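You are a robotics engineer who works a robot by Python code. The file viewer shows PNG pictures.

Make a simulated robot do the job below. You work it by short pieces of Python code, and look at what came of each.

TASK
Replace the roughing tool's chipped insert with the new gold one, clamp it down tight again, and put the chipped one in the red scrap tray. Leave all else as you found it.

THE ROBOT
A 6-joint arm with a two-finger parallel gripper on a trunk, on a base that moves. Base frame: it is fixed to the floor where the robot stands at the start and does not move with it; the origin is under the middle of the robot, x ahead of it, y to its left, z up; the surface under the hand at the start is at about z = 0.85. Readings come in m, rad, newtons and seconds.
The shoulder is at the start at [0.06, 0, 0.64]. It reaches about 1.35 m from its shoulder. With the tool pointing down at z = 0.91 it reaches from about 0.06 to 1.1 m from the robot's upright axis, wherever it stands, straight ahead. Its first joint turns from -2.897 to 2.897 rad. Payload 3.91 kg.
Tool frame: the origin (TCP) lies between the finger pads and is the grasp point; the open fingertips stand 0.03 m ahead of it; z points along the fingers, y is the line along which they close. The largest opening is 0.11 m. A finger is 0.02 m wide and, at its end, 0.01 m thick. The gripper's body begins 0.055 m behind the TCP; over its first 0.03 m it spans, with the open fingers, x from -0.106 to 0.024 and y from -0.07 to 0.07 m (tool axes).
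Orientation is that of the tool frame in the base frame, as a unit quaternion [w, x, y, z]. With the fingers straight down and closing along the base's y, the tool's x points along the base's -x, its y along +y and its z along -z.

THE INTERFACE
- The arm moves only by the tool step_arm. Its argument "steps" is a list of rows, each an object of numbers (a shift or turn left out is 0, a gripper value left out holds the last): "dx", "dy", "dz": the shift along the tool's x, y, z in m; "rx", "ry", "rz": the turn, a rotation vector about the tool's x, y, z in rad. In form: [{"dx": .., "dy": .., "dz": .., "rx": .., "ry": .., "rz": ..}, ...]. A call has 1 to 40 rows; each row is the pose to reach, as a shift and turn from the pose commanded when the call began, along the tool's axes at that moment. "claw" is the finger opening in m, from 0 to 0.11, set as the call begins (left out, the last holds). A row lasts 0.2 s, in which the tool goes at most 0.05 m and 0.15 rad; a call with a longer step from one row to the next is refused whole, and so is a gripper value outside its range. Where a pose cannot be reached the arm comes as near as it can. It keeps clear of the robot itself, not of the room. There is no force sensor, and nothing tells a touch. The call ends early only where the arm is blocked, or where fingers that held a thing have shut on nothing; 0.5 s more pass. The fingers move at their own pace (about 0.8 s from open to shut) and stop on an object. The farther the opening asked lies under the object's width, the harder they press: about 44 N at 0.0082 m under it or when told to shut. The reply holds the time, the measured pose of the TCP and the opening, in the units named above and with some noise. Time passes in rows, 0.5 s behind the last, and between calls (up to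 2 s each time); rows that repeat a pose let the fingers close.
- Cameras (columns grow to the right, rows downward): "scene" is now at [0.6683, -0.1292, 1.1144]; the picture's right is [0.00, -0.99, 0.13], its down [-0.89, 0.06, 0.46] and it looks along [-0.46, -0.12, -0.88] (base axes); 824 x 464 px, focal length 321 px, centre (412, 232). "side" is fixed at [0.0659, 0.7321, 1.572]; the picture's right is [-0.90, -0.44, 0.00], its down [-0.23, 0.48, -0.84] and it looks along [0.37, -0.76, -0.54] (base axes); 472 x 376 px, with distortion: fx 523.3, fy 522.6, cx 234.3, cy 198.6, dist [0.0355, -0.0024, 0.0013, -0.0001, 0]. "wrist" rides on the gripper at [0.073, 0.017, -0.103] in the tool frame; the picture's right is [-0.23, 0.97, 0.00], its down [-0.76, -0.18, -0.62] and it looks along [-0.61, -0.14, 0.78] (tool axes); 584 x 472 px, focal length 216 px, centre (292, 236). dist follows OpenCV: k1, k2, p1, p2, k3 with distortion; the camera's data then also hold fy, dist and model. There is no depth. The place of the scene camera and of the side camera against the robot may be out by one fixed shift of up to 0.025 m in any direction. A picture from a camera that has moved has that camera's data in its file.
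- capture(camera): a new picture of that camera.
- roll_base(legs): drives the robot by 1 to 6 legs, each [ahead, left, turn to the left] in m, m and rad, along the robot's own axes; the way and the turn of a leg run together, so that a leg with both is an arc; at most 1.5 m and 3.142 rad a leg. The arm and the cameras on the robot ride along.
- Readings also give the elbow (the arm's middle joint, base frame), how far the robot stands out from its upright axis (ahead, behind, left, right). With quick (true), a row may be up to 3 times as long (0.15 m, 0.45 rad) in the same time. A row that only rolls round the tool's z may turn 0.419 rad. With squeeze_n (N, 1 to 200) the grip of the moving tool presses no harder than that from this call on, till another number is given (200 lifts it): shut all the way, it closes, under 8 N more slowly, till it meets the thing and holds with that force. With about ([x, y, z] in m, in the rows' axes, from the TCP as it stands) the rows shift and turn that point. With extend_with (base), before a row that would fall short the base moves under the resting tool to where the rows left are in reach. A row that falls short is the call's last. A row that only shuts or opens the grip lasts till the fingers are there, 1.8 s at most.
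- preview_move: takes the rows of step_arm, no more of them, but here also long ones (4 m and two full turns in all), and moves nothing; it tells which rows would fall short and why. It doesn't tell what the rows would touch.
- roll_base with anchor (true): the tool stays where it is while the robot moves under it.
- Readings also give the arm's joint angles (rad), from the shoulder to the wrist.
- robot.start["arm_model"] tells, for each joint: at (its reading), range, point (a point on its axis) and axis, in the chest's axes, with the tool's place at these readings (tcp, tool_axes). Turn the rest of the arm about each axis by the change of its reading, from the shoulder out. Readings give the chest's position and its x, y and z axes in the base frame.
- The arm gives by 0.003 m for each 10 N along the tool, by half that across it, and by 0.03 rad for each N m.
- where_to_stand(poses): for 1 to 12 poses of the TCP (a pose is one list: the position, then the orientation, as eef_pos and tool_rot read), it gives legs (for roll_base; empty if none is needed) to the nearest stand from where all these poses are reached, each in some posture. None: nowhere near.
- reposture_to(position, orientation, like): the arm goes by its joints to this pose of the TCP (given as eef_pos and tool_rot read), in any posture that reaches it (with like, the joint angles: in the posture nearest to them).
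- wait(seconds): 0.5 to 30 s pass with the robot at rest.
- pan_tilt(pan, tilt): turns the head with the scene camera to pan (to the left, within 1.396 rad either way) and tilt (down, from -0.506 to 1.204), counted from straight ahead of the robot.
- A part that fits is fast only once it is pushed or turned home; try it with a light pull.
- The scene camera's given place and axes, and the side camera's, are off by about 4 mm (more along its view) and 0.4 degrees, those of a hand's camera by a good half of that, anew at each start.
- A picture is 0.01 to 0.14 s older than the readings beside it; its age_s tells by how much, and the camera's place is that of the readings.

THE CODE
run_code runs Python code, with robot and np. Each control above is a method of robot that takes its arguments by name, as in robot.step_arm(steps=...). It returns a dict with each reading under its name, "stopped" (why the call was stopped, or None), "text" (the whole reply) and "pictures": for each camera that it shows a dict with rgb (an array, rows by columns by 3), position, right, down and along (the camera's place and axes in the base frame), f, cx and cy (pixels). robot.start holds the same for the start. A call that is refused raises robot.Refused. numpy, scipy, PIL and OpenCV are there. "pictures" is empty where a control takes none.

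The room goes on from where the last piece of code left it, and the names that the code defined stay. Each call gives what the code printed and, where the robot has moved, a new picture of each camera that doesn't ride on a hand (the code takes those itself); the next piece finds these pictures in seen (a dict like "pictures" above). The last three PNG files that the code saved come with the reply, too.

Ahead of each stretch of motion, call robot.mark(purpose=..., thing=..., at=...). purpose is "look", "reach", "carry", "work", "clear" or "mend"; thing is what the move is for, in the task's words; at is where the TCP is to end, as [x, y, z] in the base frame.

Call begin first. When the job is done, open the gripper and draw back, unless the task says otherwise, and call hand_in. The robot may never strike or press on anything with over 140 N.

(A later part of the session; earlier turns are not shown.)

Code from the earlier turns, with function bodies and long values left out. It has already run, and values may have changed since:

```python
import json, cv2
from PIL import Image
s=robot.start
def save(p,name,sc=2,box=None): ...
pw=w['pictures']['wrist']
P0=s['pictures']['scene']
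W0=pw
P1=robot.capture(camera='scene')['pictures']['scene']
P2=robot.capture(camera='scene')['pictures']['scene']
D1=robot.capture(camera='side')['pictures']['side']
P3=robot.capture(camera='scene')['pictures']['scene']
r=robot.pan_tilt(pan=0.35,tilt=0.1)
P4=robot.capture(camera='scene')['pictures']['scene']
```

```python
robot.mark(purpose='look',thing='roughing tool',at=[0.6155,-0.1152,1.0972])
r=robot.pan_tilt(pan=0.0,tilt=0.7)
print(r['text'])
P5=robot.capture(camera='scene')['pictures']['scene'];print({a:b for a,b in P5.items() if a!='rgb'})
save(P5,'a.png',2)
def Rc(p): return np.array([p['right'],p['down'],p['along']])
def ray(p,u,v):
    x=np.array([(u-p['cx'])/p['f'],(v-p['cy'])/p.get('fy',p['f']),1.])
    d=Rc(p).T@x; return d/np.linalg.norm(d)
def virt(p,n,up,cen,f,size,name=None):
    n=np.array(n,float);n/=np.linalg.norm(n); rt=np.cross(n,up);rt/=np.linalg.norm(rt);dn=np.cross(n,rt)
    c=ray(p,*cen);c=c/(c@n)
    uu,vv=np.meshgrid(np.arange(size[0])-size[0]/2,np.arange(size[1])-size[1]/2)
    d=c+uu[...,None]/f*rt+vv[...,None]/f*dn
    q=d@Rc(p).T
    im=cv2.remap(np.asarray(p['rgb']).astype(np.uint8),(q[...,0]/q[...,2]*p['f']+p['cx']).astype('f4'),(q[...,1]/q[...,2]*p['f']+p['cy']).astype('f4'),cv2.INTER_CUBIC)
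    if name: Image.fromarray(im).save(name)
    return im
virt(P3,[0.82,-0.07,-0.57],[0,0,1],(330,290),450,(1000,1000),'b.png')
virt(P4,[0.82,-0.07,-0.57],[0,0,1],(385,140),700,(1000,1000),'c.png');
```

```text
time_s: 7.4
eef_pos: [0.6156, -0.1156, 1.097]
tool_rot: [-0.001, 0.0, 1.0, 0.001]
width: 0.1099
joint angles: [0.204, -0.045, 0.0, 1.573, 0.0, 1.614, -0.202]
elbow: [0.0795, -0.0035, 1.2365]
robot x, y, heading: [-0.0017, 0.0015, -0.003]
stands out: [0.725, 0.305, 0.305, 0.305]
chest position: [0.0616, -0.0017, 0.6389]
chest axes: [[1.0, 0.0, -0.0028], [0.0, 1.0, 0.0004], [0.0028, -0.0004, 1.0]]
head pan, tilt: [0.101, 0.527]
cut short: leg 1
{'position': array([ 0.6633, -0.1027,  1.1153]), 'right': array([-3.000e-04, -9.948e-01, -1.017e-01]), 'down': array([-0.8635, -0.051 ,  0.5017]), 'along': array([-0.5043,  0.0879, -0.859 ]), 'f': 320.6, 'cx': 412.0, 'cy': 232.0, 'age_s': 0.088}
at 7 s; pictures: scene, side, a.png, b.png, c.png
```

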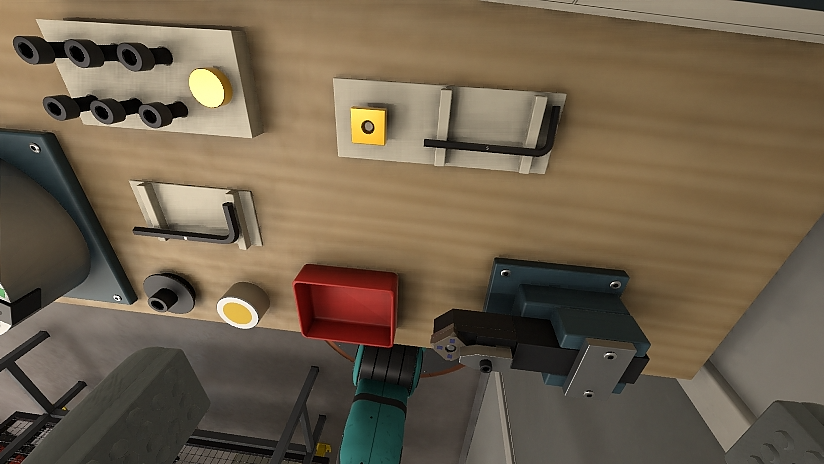

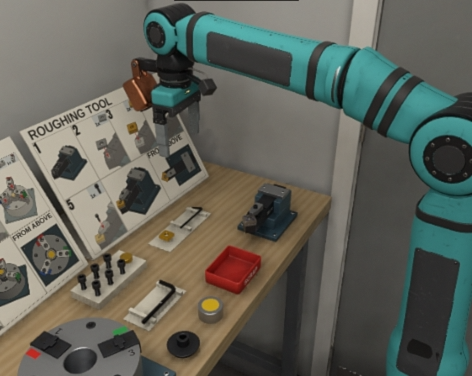

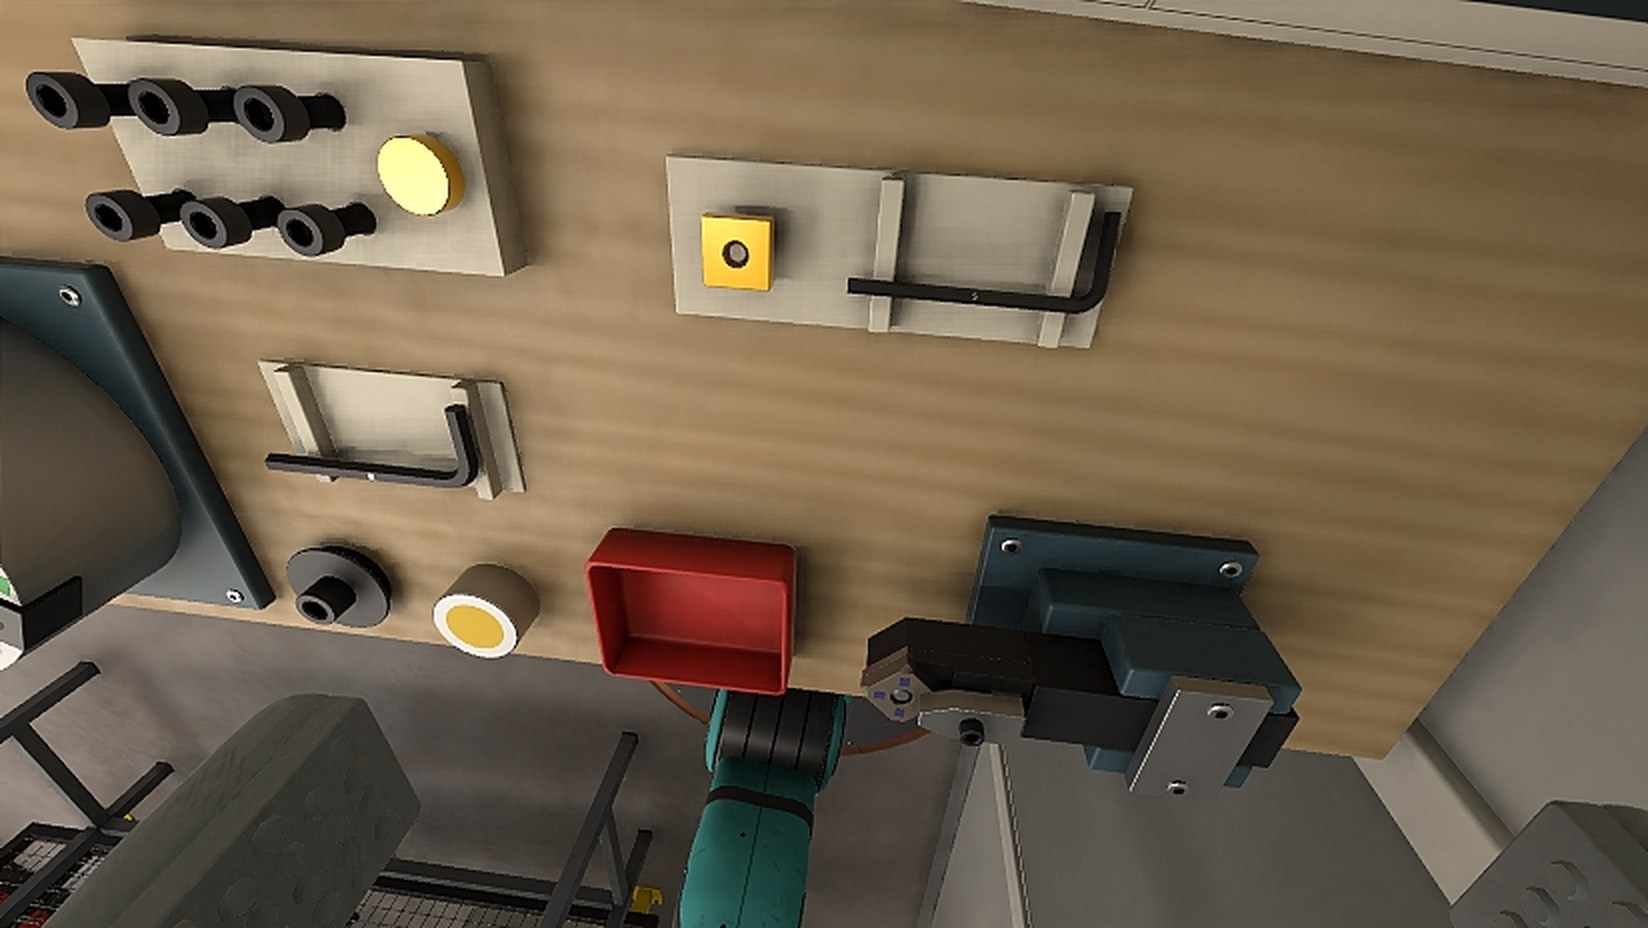

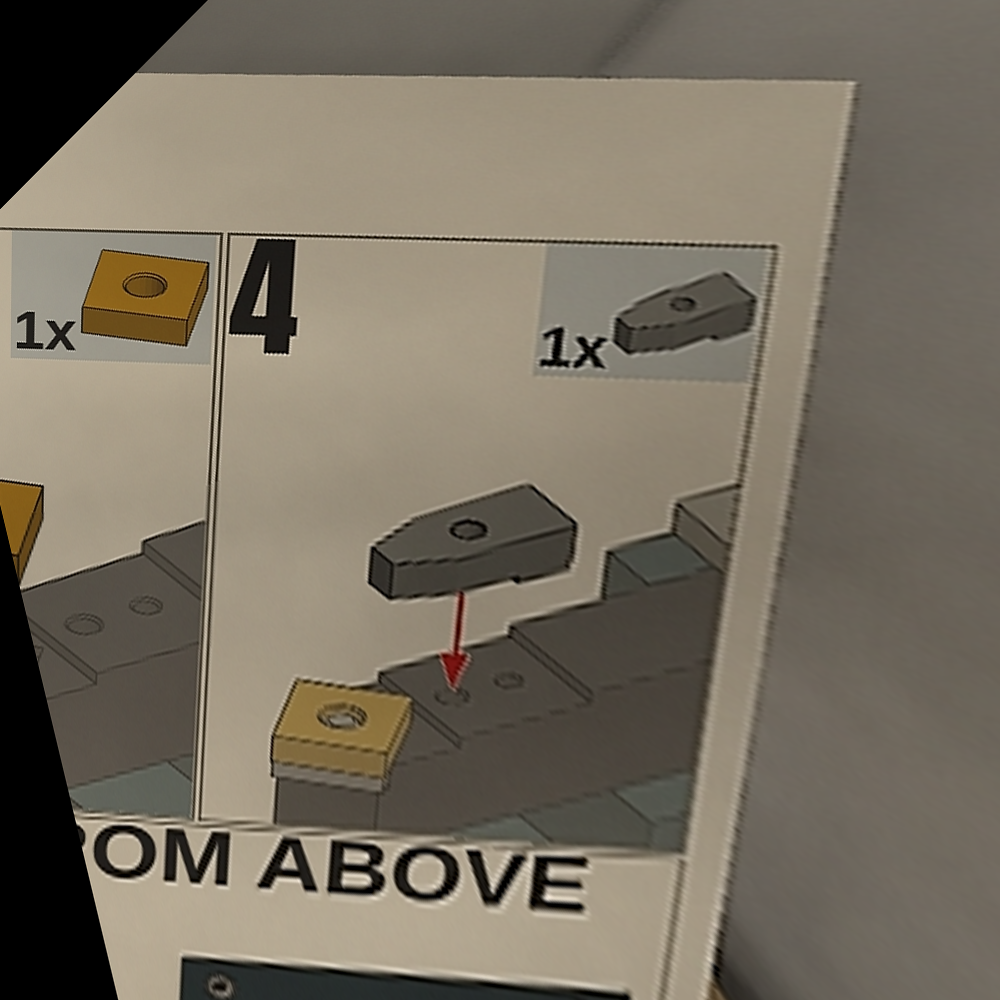

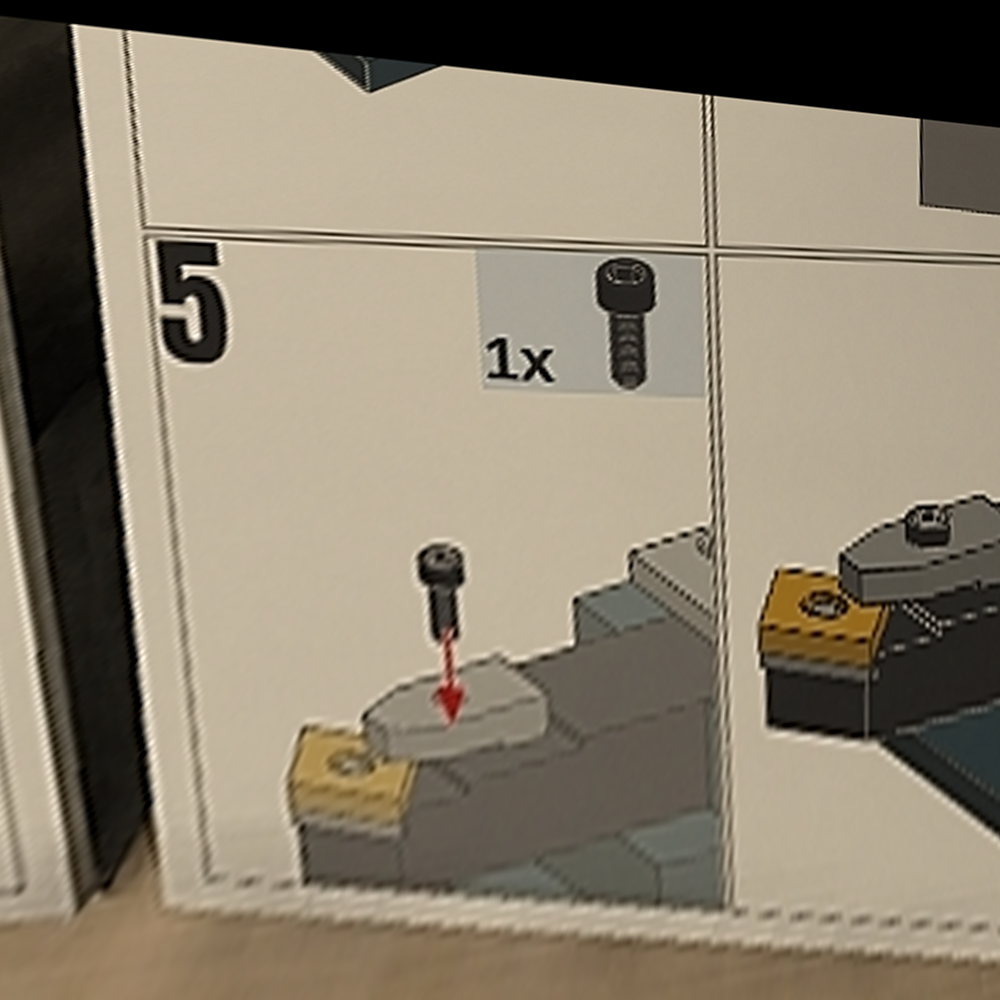

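```python
from scipy.spatial.transform import Rotation as Rot
from scipy.optimize import least_squares
from PIL import ImageDraw
def q2R(q): return Rot.from_quat([q[1],q[2],q[3],q[0]]).as_matrix()
def R2q(R):
    q=Rot.from_matrix(R).as_quat(); return [q[3],q[0],q[1],q[2]]
V={}
def reg(name,p,cam,rd):
    p=dict(p); p['cam']=cam; p['tp']=np.array(rd['eef_pos']); p['tR']=q2R(rd['tool_rot']); p['w']=rd['width']; p['q']=rd['joint angles']; V[name]=p; return p
for n,p in dict(P0=P0,P2=P2,P4=P4,P5=P5).items(): reg(n,p,'scene',r)
reg('W0',W0,'wrist',r)
OBS={
'P0':dict(FL=(206,107.5),FR=(442,116.5),NR=(435.5,189.5),NL=(223.5,188.5),gFL=(227.7,138.8),gFR=(267.3,139.2),gNR=(271.3,174.5),gNL=(234.7,173.7),C1=(414.5,287),C2=(512,283.5),C3=(511,350.5),C4=(500.5,389.5),S=(402.5,385.9),PIN=(367.3,370.9),Y=(41,123)),
'P5':dict(FL=(333.5,78),FR=(566.5,94),NR=(544.5,174),NL=(338.5,156),gFL=(351.5,107.5),gFR=(385.5,109.5),gNR=(384,145),gNL=(352,143),C1=(505.5,273),C2=(615.5,285),C3=(609.5,355.5),C4=(588.5,393.5),S=(485,368.5),PIN=(451,348),Y=(207,87.5)),
'P4':dict(FL=(456,284.5),FR=(712,322),NR=(698.5,407),NL=(451.5,352),gFL=(471.5,312),gFR=(505.5,316.5),gNR=(502.5,352),gNL=(469.5,346.5),Y=(353,288)),
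'W0':dict(FL=(355,144.5),FR=(249,162),NR=(237.5,122),NL=(356,100),C1=(222,32),C2=(143.5,51),C3=(119,16.5),Y=(419.5,131),gFL=(345.5,137.5),gFR=(328,140.3),gNR=(327.5,121),gNL=(345.5,118))}
def crop(p,c,h,sc,gam=1.0):
    im=np.asarray(p['rgb']).astype(np.uint8)
    hx,hy=(h,h) if np.isscalar(h) else h
    M=np.array([[1/sc,0,c[0]-hx+0.5/sc-0.5],[0,1/sc,c[1]-hy+0.5/sc-0.5]])
    o=cv2.warpAffine(im,M,(int(2*hx*sc),int(2*hy*sc)),flags=cv2.INTER_CUBIC|cv2.WARP_INVERSE_MAP)
    if gam!=1: o=(255*(o/255.)**gam).astype(np.uint8)
    return Image.fromarray(o)
def montage(items,name,h=10,sc=12,cols=6):
    n=len(items);S=int(2*h*sc);rows=(n+cols-1)//cols
    M=Image.new('RGB',(cols*S,rows*S))
    for i,(vn,k,c) in enumerate(items):
        im=crop(V[vn],c,h,sc,0.8);d=ImageDraw.Draw(im)
        for a,b in((-40,-6),(6,40)):
            d.line([S/2+a,S/2,S/2+b,S/2],fill=(255,0,0));d.line([S/2,S/2+a,S/2,S/2+b],fill=(255,0,0))
        d.text((3,3),f'{vn} {k}',fill=(0,255,0));d.rectangle([0,0,S-1,S-1],outline=(255,255,255))
        M.paste(im,((i%cols)*S,(i//cols)*S))
    M.save(name)
montage([(v,k,c) for v in('P0','P5') for k,c in OBS[v].items()],'a.png')
montage([(v,k,c) for v in('P4','W0') for k,c in OBS[v].items()],'b.png')
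```

```text
at 7 s; pictures: a.png, b.png
```

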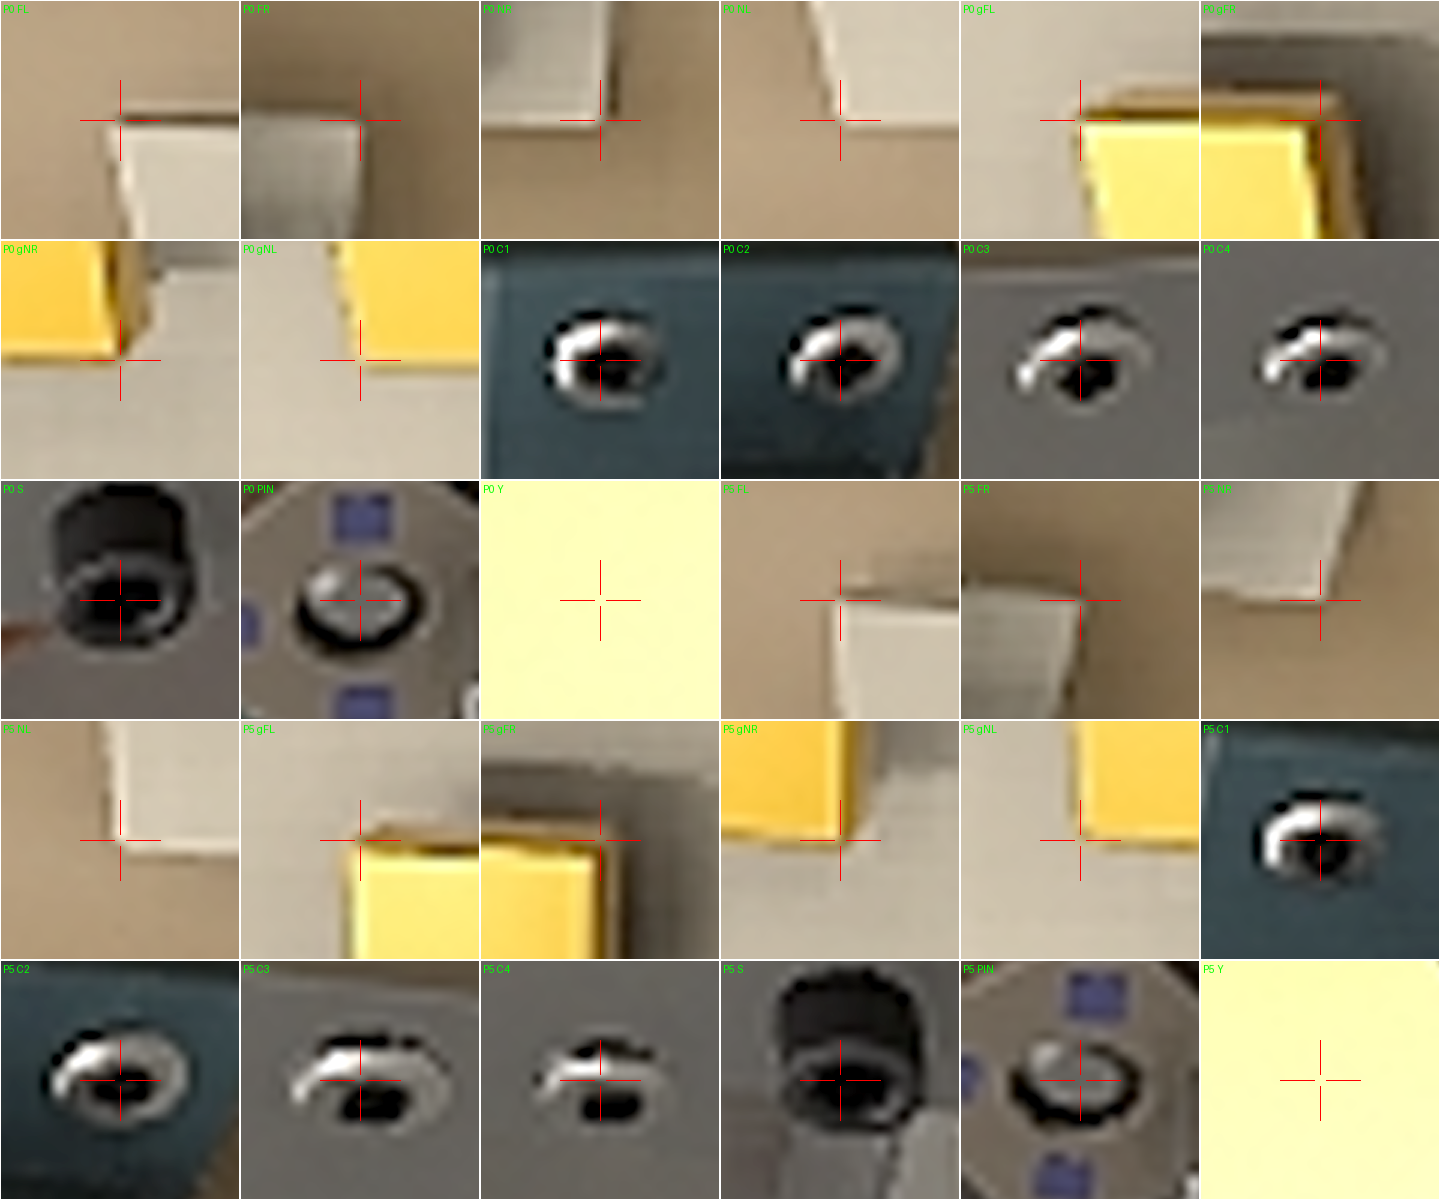

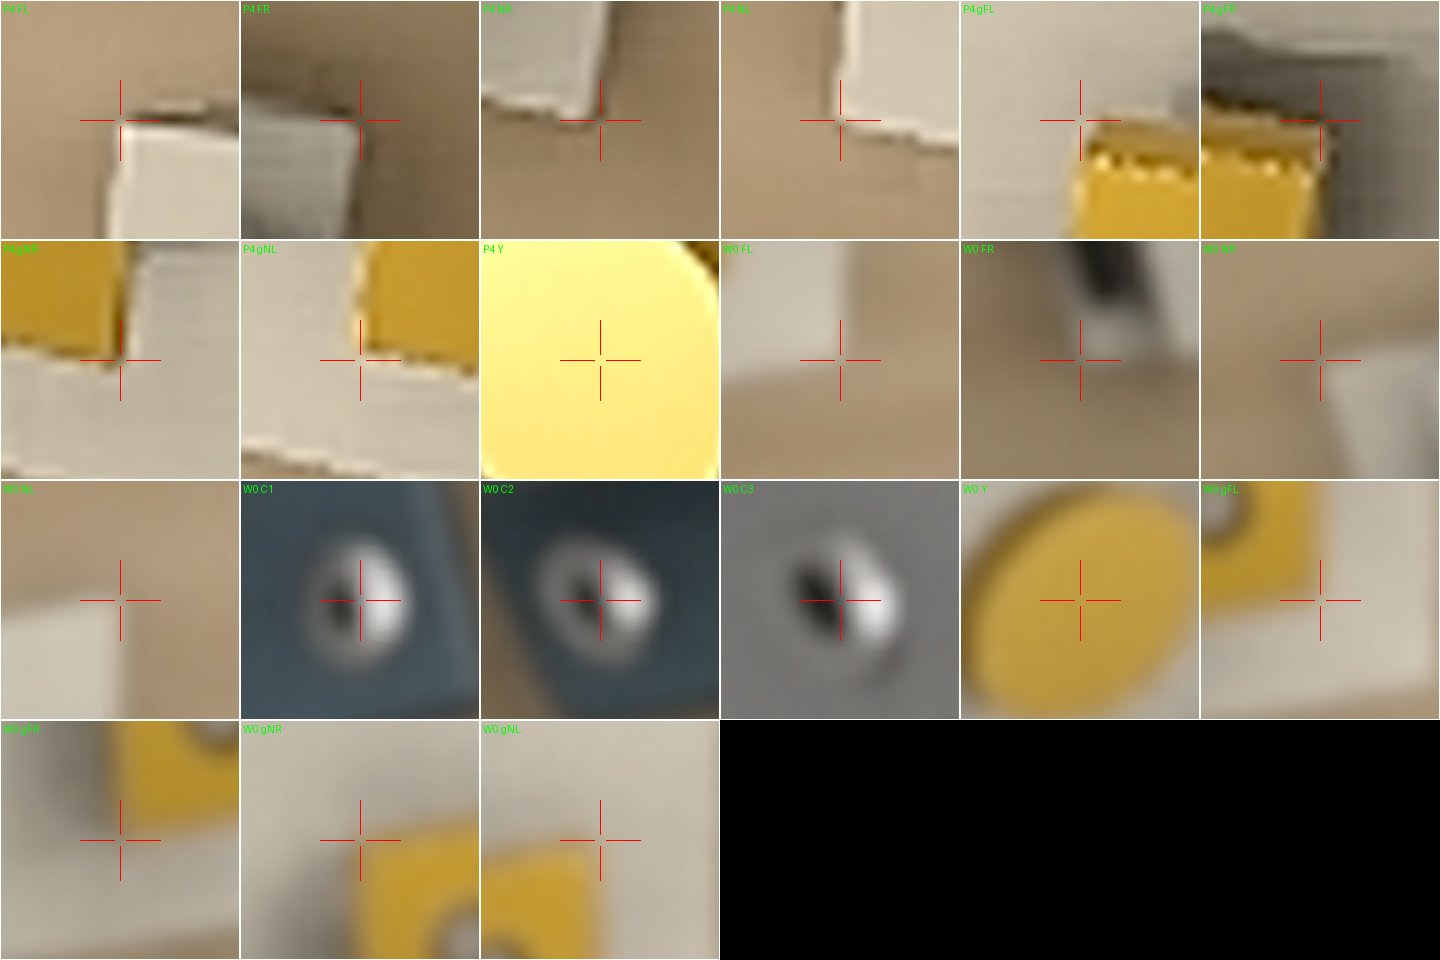

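```python
def corr(v,d,sc=12):
    for k,(a,b) in d.items(): OBS[v][k]=(OBS[v][k][0]+a/sc,OBS[v][k][1]+b/sc)
corr('P0',dict(FL=(-12,4),FR=(2,2),NR=(5,7),NL=(-3,6),gFL=(-2,0),gFR=(-12,4),gNR=(-3,0),gNL=(0,6),C1=(3,0),C2=(4,-4),C3=(4,4),C4=(3,0),PIN=(0,3)))
corr('P5',dict(FL=(-8,2),FR=(2,2),NR=(2,4),NL=(-7,8),gFL=(-8,5),gFR=(-3,15),gNR=(0,4),gNL=(-2,0),C1=(2,0),C2=(0,-4),C3=(10,4),C4=(4,5),S=(3,4),PIN=(-5,0)))
corr('P4',dict(FL=(-3,3),FR=(0,4),NR=(-5,5),NL=(-7,3),gFL=(0,33),gFR=(0,53),gNR=(-5,7),gNL=(-3,-12)))
corr('W0',dict(FL=(5,5),FR=(0,10),NR=(0,3),NL=(5,-3),C1=(-3,5),C2=(-3,0),C3=(0,5),Y=(8,8),gFL=(0,5),gNR=(-2,3),gNL=(-3,0)))
# fingertip inner corners: (sx,sy) in tool axes
FOB={'P5':{(-1,1):(181,350),(1,1):(210,401.5),(-1,-1):(776,401),(1,-1):(725,455)},'P0':{(-1,-1):(546,388.5),(1,-1):(531,440)},
'W0':{(1,1):(376,172.5),(-1,1):(375,194),(1,-1):(215,206),(-1,-1):(225,222.5)}}
CAL=np.zeros(20) # 0:3 scene shift tool axes, 3:6 scene cam-frame shift, 6:9 scene rot, 9:12 wrist shift, 12:15 wrist rot, 15:18 scene shift base axes, 18 hw, 19 ztip
def cam(p,c=None):
    c=CAL if c is None else c
    R=Rc(p); U,_,Wt=np.linalg.svd(R); R=U@Wt
    if p['cam']=='scene':
        o=p['position']+p['tR']@c[0:3]+R.T@c[3:6]+c[15:18]; R=Rot.from_rotvec(c[6:9]).as_matrix()@R
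    else:
        o=p['position']+R.T@c[9:12]; R=Rot.from_rotvec(c[12:15]).as_matrix()@R
    return o,R
def proj(p,X,c=None):
    if isinstance(p,str):p=V[p]
    o,R=cam(p,c); q=(np.asarray(X,float)-o)@R.T
    return np.stack([q[...,0]/q[...,2]*p['f']+p['cx'],q[...,1]/q[...,2]*p['f']+p['cy']],-1)
def rayc(p,uv):
    if isinstance(p,str):p=V[p]
    o,R=cam(p); d=R.T@np.array([(uv[0]-p['cx'])/p['f'],(uv[1]-p['cy'])/p['f'],1]); return o,d/np.linalg.norm(d)
def onz(p,uv,z):
    o,d=rayc(p,uv); return o+d*(z-o[2])/d[2]
def tri(obs):
    A=np.zeros((3,3));b=np.zeros(3)
    for p,uv in obs:
        o,d=rayc(p,uv);M=np.eye(3)-np.outer(d,d);A+=M;b+=M@o
    return np.linalg.solve(A,b)
SIG=np.array([.012]*3+[.003,.003,.005]+[.006]*3+[.0015,.0015,.0025]+[.003]*3+[.012]*3+[.002,.001])
LM={}
def BA(verbose=True):
    global CAL
    names=sorted({k for v in OBS for k in OBS[v] if sum(k in OBS[u] for u in OBS)>=2})
    X0=np.array([LM.get(k,tri([(v,OBS[v][k]) for v in OBS if k in OBS[v]])) for k in names])
    def res(x,show=False):
        c=x[:20];X=x[20:].reshape(-1,3);out=[c/SIG]
        for v in OBS:
            ks=[k for k in OBS[v] if k in names]
            if not ks: continue
            e=proj(v,X[[names.index(k) for k in ks]],c)-np.array([OBS[v][k] for k in ks]);out.append(e.ravel()/.4)
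            if show:print(v,{k:tuple(np.round(a,1).tolist()) for k,a in zip(ks,e) if np.abs(a).max()>.6},'rms',np.sqrt((e**2).mean()).round(2))
        for v in FOB:
            p=V[v]
            T=np.array([[sx*(.009+c[18]),sy*p['w']/2,.03+c[19]] for sx,sy in FOB[v]])
            e=proj(v,p['tp']+T@p['tR'].T,c)-np.array(list(FOB[v].values()));out.append(e.ravel()/(3 if p['cam']=='scene' else 1.))
            if show:print(v,'fing',e.round(1).tolist())
        return np.concatenate(out)
    so=least_squares(res,np.r_[CAL,X0.ravel()],x_scale=1e-3,loss='soft_l1',f_scale=2)
    CAL=so.x[:20];sd=np.sqrt(np.diag(np.linalg.inv(so.jac.T@so.jac)))
    for i,k in enumerate(names): LM[k]=so.x[20+3*i:23+3*i]
    if verbose:
        res(so.x,True);print('CAL',(CAL*1000).round(1));print('sd',(sd[:20]*1000).round(1))
        for i,k in enumerate(names):print(k,LM[k].round(4),(sd[20+3*i:23+3*i]*1000).round(1))
np.set_printoptions(suppress=True,linewidth=160,precision=4)
BA()
```

```text
P0 {} rms 0.15
P5 {} rms 0.12
P4 {'Y': (-0.7, -0.1)} rms 0.21
W0 {'NL': (-0.6, -0.2)} rms 0.26
P5 fing [[0.3, 2.0], [-1.8, -0.0], [-3.2, 0.5], [1.0, -2.5]]
P0 fing [[0.6, 1.1], [2.0, -1.3]]
W0 fing [[-0.9, -0.9], [-0.1, 0.9], [-0.0, -0.4], [-0.2, 2.0]]
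CAL [-5.9 -4.   5.9  1.6 -0.6 -3.8 -3.   7.4 -7.1 -3.2  1.   1.6 -1.8 -0.8  1.6  5.9 -4.  -5.9 -0.6  0. ]
sd [8.9 8.7 8.9 0.7 0.9 0.8 2.4 2.4 0.8 0.6 0.8 1.  2.8 2.1 2.3 8.9 8.7 8.9 0.3 0.9]
C1 [ 0.4973 -0.1713  0.8643] [1.1 0.7 2.2]
C2 [ 0.4912 -0.2682  0.8643] [1.3 1.2 2.3]
C3 [ 0.4771 -0.2403  0.9322] [1.2 0.9 1.7]
C4 [ 0.4293 -0.2376  0.9315] [5.1 2.4 4. ]
FL [ 0.6579 -0.0281  0.855 ] [0.6 0.8 2.3]
FR [ 0.6476 -0.1943  0.8553] [0.6 0.7 2.3]
NL [ 0.5992 -0.0238  0.8539] [0.7 0.8 2.2]
NR [ 0.5888 -0.191   0.8547] [0.7 0.7 2.2]
PIN [ 0.4572 -0.1235  0.9193] [4.4 0.5 4. ]
S [ 0.4541 -0.1512  0.9347] [4.3 0.7 3.6]
Y [0.6539 0.0552 0.8784] [0.5 1.3 2.1]
gFL [ 0.64   -0.044   0.8713] [0.5 0.7 2.1]
gFR [ 0.6382 -0.0686  0.8707] [0.5 0.6 2.1]
gNL [ 0.615  -0.042   0.8703] [0.6 0.7 2.1]
gNR [ 0.6135 -0.0665  0.8703] [0.6 0.6 2. ]
at 7 s; pictures: none, as the robot has not moved
```

```python
def zoom(v,c,h,sc,name=None,gam=1.0,pts=None,lines=None,tick=None):
    p=V[v] if isinstance(v,str) else v
    hx,hy=(h,h) if np.isscalar(h) else h
    im=crop(p,c,h,sc,gam);d=ImageDraw.Draw(im)
    f=lambda uv:((uv[0]-c[0]+hx)*sc,(uv[1]-c[1]+hy)*sc)
    t=tick or (10 if sc>=5 else 20 if sc>=3 else 50)
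    for u in range(int(np.ceil((c[0]-hx)/t))*t,int(c[0]+hx)+1,t):
        x=f((u,0))[0];d.line([x,0,x,8],fill=(0,255,0));d.text((x+2,8),str(u),fill=(0,255,0))
    for w in range(int(np.ceil((c[1]-hy)/t))*t,int(c[1]+hy)+1,t):
        y=f((0,w))[1];d.line([0,y,8,y],fill=(0,255,0));d.text((10,y-5),str(w),fill=(0,255,0))
    for X in (pts if pts is not None else []):
        x,y=f(proj(p,X) if len(X)==3 else X);d.ellipse([x-2,y-2,x+2,y+2],fill=(255,0,0))
    cols=[(255,0,0),(0,255,255),(0,255,0),(255,0,255),(255,255,0)]
    for i,L in enumerate(lines or []):
        d.line([f(a) for a in proj(p,np.array(L))],fill=cols[i%5])
    if name: im.save(name); print(name,'origin',(round(c[0]-hx,2),round(c[1]-hy,2)),'scale',sc)
    return im
zoom('P4',(630,355),(100,60),8,'a.png',0.55)
zoom('P5',(495,130),(80,50),10,'b.png',0.55)
zoom('P5',(195,250),(80,75),8,'c.png',0.6);
```

```text
a.png origin (530, 295) scale 8
b.png origin (415, 80) scale 10
c.png origin (115, 175) scale 8
at 7 s; pictures: a.png, b.png, c.png
```

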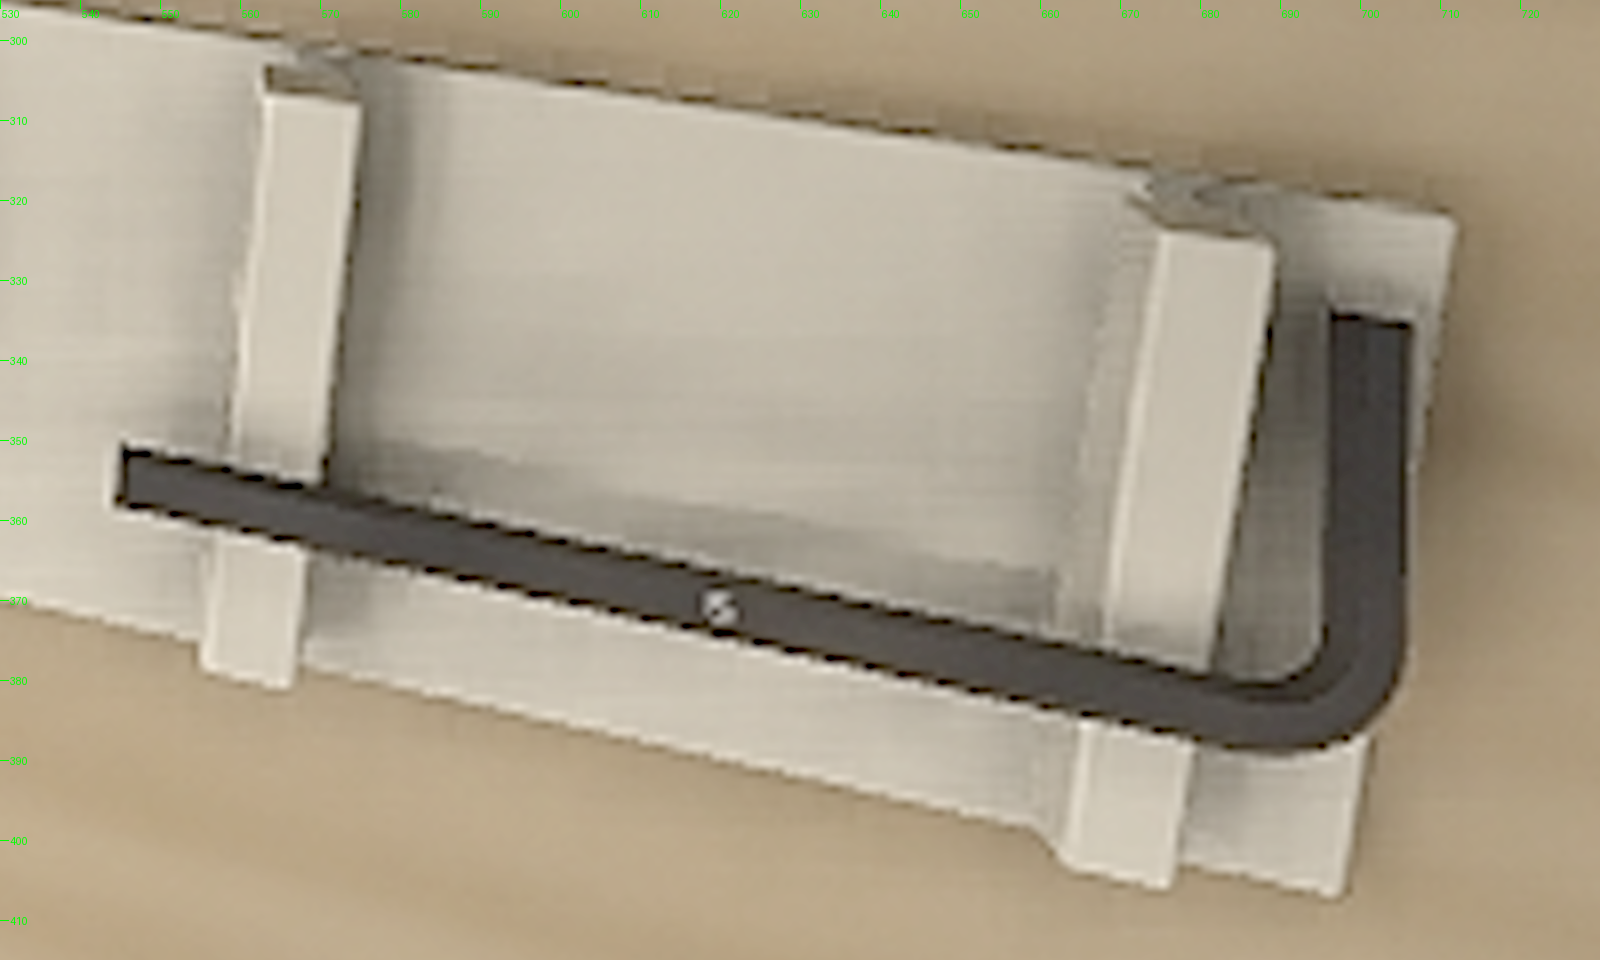

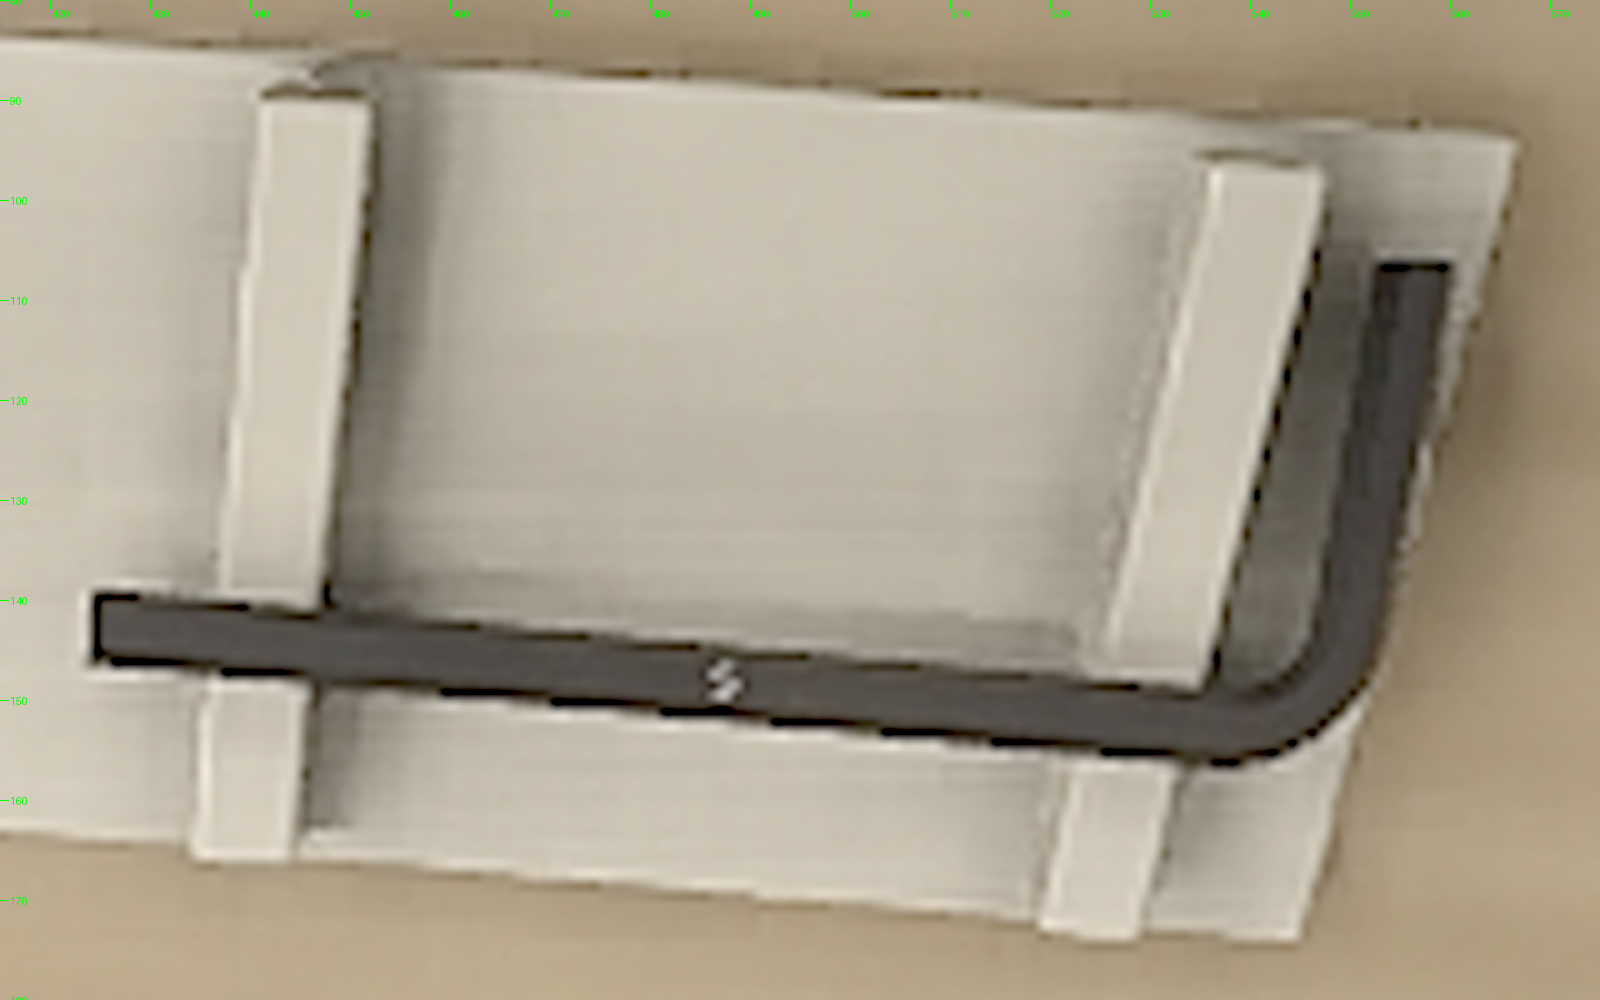

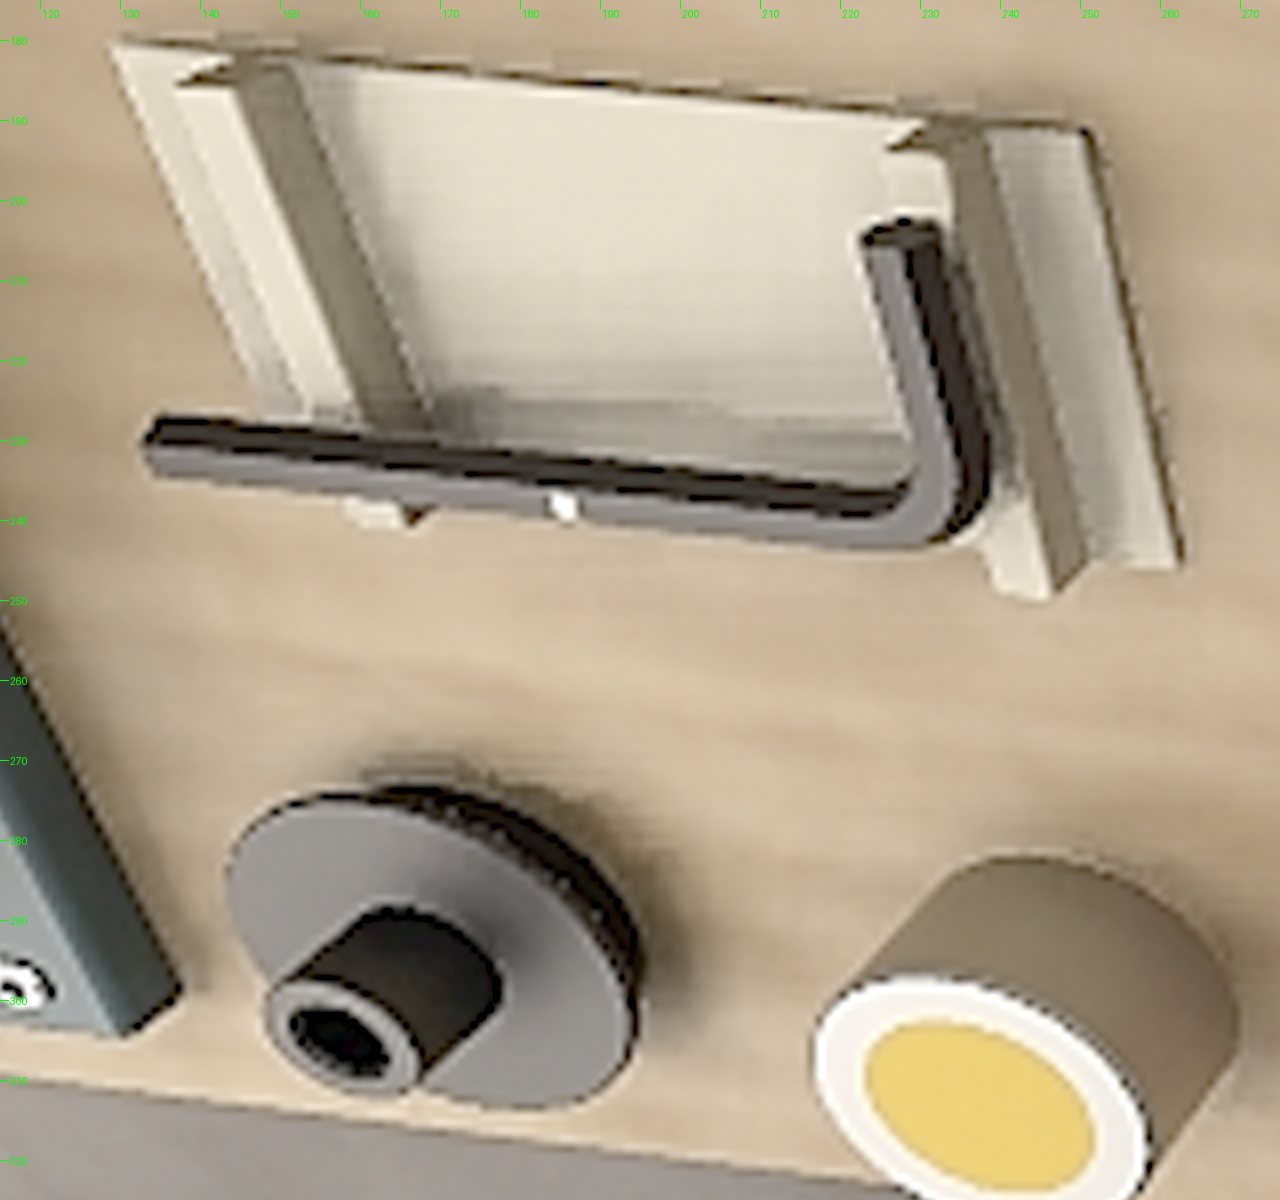

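```python
def add(v,org,sc,**kw):
    OBS.setdefault(v,{})
    for k,(a,b) in kw.items(): OBS[v][k]=(org[0]+a/sc,org[1]+b/sc)
add('P4',(530,295),8,kL=(120,476),k5=(720,606),kS=(1370,320),kC=(1363,739),r1FL=(265,93),r1FR=(362,104),r1NL=(202,668),r1NR=(292,688),r2FL=(1162,230),r2FR=(1275,245),r2NL=(1068,868),r2NR=(1172,890))
add('P5',(415,80),10,kL=(96,628),k5=(724,681),kS=(1413,265),kC=(1326,742),r1FL=(261,98),r1FR=(374,101),r1NL=(191,857),r1NR=(293,861),r2FL=(1211,163),r2FR=(1325,172),r2NL=(1040,930),r2NR=(1138,941))
add('P0',(200,95),6,kL=(679,443),k5=(1061,451),kS=(1410,200),kC=(1400,459))
BA()
a=LM['kL']-LM['kC'];b=LM['kS']-LM['kC'];print(a,np.linalg.norm(a),b,np.linalg.norm(b),a@b/np.linalg.norm(a)/np.linalg.norm(b))
zoom('W0',(280,138),(50,32),14,'a.png',0.6)
zoom('P5',(480,345),(55,40),14,'b.png',0.55)
zoom('P0',(400,362),(55,40),14,'c.png',0.55);
```

```text
P0 {} rms 0.15
P5 {} rms 0.14
P4 {'Y': (-0.8, -0.0)} rms 0.17
W0 {'NL': (-0.6, -0.2)} rms 0.26
P5 fing [[0.3, 1.9], [-1.7, -0.1], [-3.3, 0.6], [0.9, -2.5]]
P0 fing [[0.7, 1.2], [2.0, -1.2]]
W0 fing [[-0.9, -0.8], [-0.1, 1.0], [-0.1, -0.4], [-0.2, 2.0]]
CAL [-6.  -4.1  5.9  1.5 -0.5 -3.8 -2.8  7.4 -6.9 -3.2  1.   1.6 -1.9 -1.   1.7  6.  -4.1 -6.  -0.6  0. ]
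sd [8.9 8.7 8.9 0.7 0.7 0.8 2.3 2.2 0.6 0.6 0.8 1.  2.8 2.1 2.3 8.9 8.7 8.9 0.3 0.9]
C1 [ 0.4973 -0.1713  0.8644] [1.1 0.6 2.1]
C2 [ 0.4912 -0.2682  0.8643] [1.3 1.2 2.3]
C3 [ 0.4771 -0.2403  0.9323] [1.2 0.9 1.7]
C4 [ 0.4296 -0.2375  0.9317] [5.  2.3 3.9]
FL [ 0.6578 -0.0281  0.8551] [0.5 0.8 2.3]
FR [ 0.6475 -0.1942  0.8553] [0.5 0.7 2.2]
NL [ 0.5991 -0.0238  0.8539] [0.7 0.8 2.2]
NR [ 0.5888 -0.191   0.8547] [0.7 0.7 2.2]
PIN [ 0.4573 -0.1235  0.9195] [4.4 0.5 4. ]
S [ 0.4543 -0.1512  0.9348] [4.3 0.7 3.6]
Y [0.6539 0.0552 0.8785] [0.5 1.3 2.1]
gFL [ 0.6399 -0.044   0.8714] [0.5 0.7 2.1]
gFR [ 0.6382 -0.0685  0.8707] [0.5 0.6 2. ]
gNL [ 0.615  -0.042   0.8704] [0.6 0.7 2. ]
gNR [ 0.6135 -0.0665  0.8704] [0.6 0.6 2. ]
k5 [ 0.6126 -0.1424  0.8689] [0.7 0.5 2.3]
kC [ 0.6086 -0.1861  0.8668] [0.8 0.7 2.4]
kL [ 0.6154 -0.0961  0.8674] [0.7 0.5 2.3]
kS [ 0.6397 -0.188   0.8585] [0.6 0.7 2.4]
r1FL [ 0.6511 -0.1071  0.864 ] [0.6 0.4 2.6]
r1FR [ 0.6508 -0.1149  0.8637] [0.6 0.4 2.6]
r1NL [ 0.5966 -0.1037  0.8634] [1.1 0.5 2.7]
r1NR [ 0.5963 -0.1114  0.8633] [1.1 0.5 2.8]
r2FL [ 0.6474 -0.1714  0.8656] [0.7 0.7 2.6]
r2FR [ 0.6466 -0.1794  0.8639] [0.7 0.8 2.6]
r2NL [ 0.5931 -0.1684  0.8655] [1.1 0.8 2.8]
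r2NR [ 0.5916 -0.1763  0.8632] [1.2 0.8 2.8]
[0.0068 0.09   0.0006] 0.09027902705588715 [ 0.0311 -0.0019 -0.0083] 0.03224778193532558 0.012443686841333743
a.png origin (230, 106) scale 14
b.png origin (425, 305) scale 14
c.png origin (345, 322) scale 14
at 7 s; pictures: a.png, b.png, c.png
```

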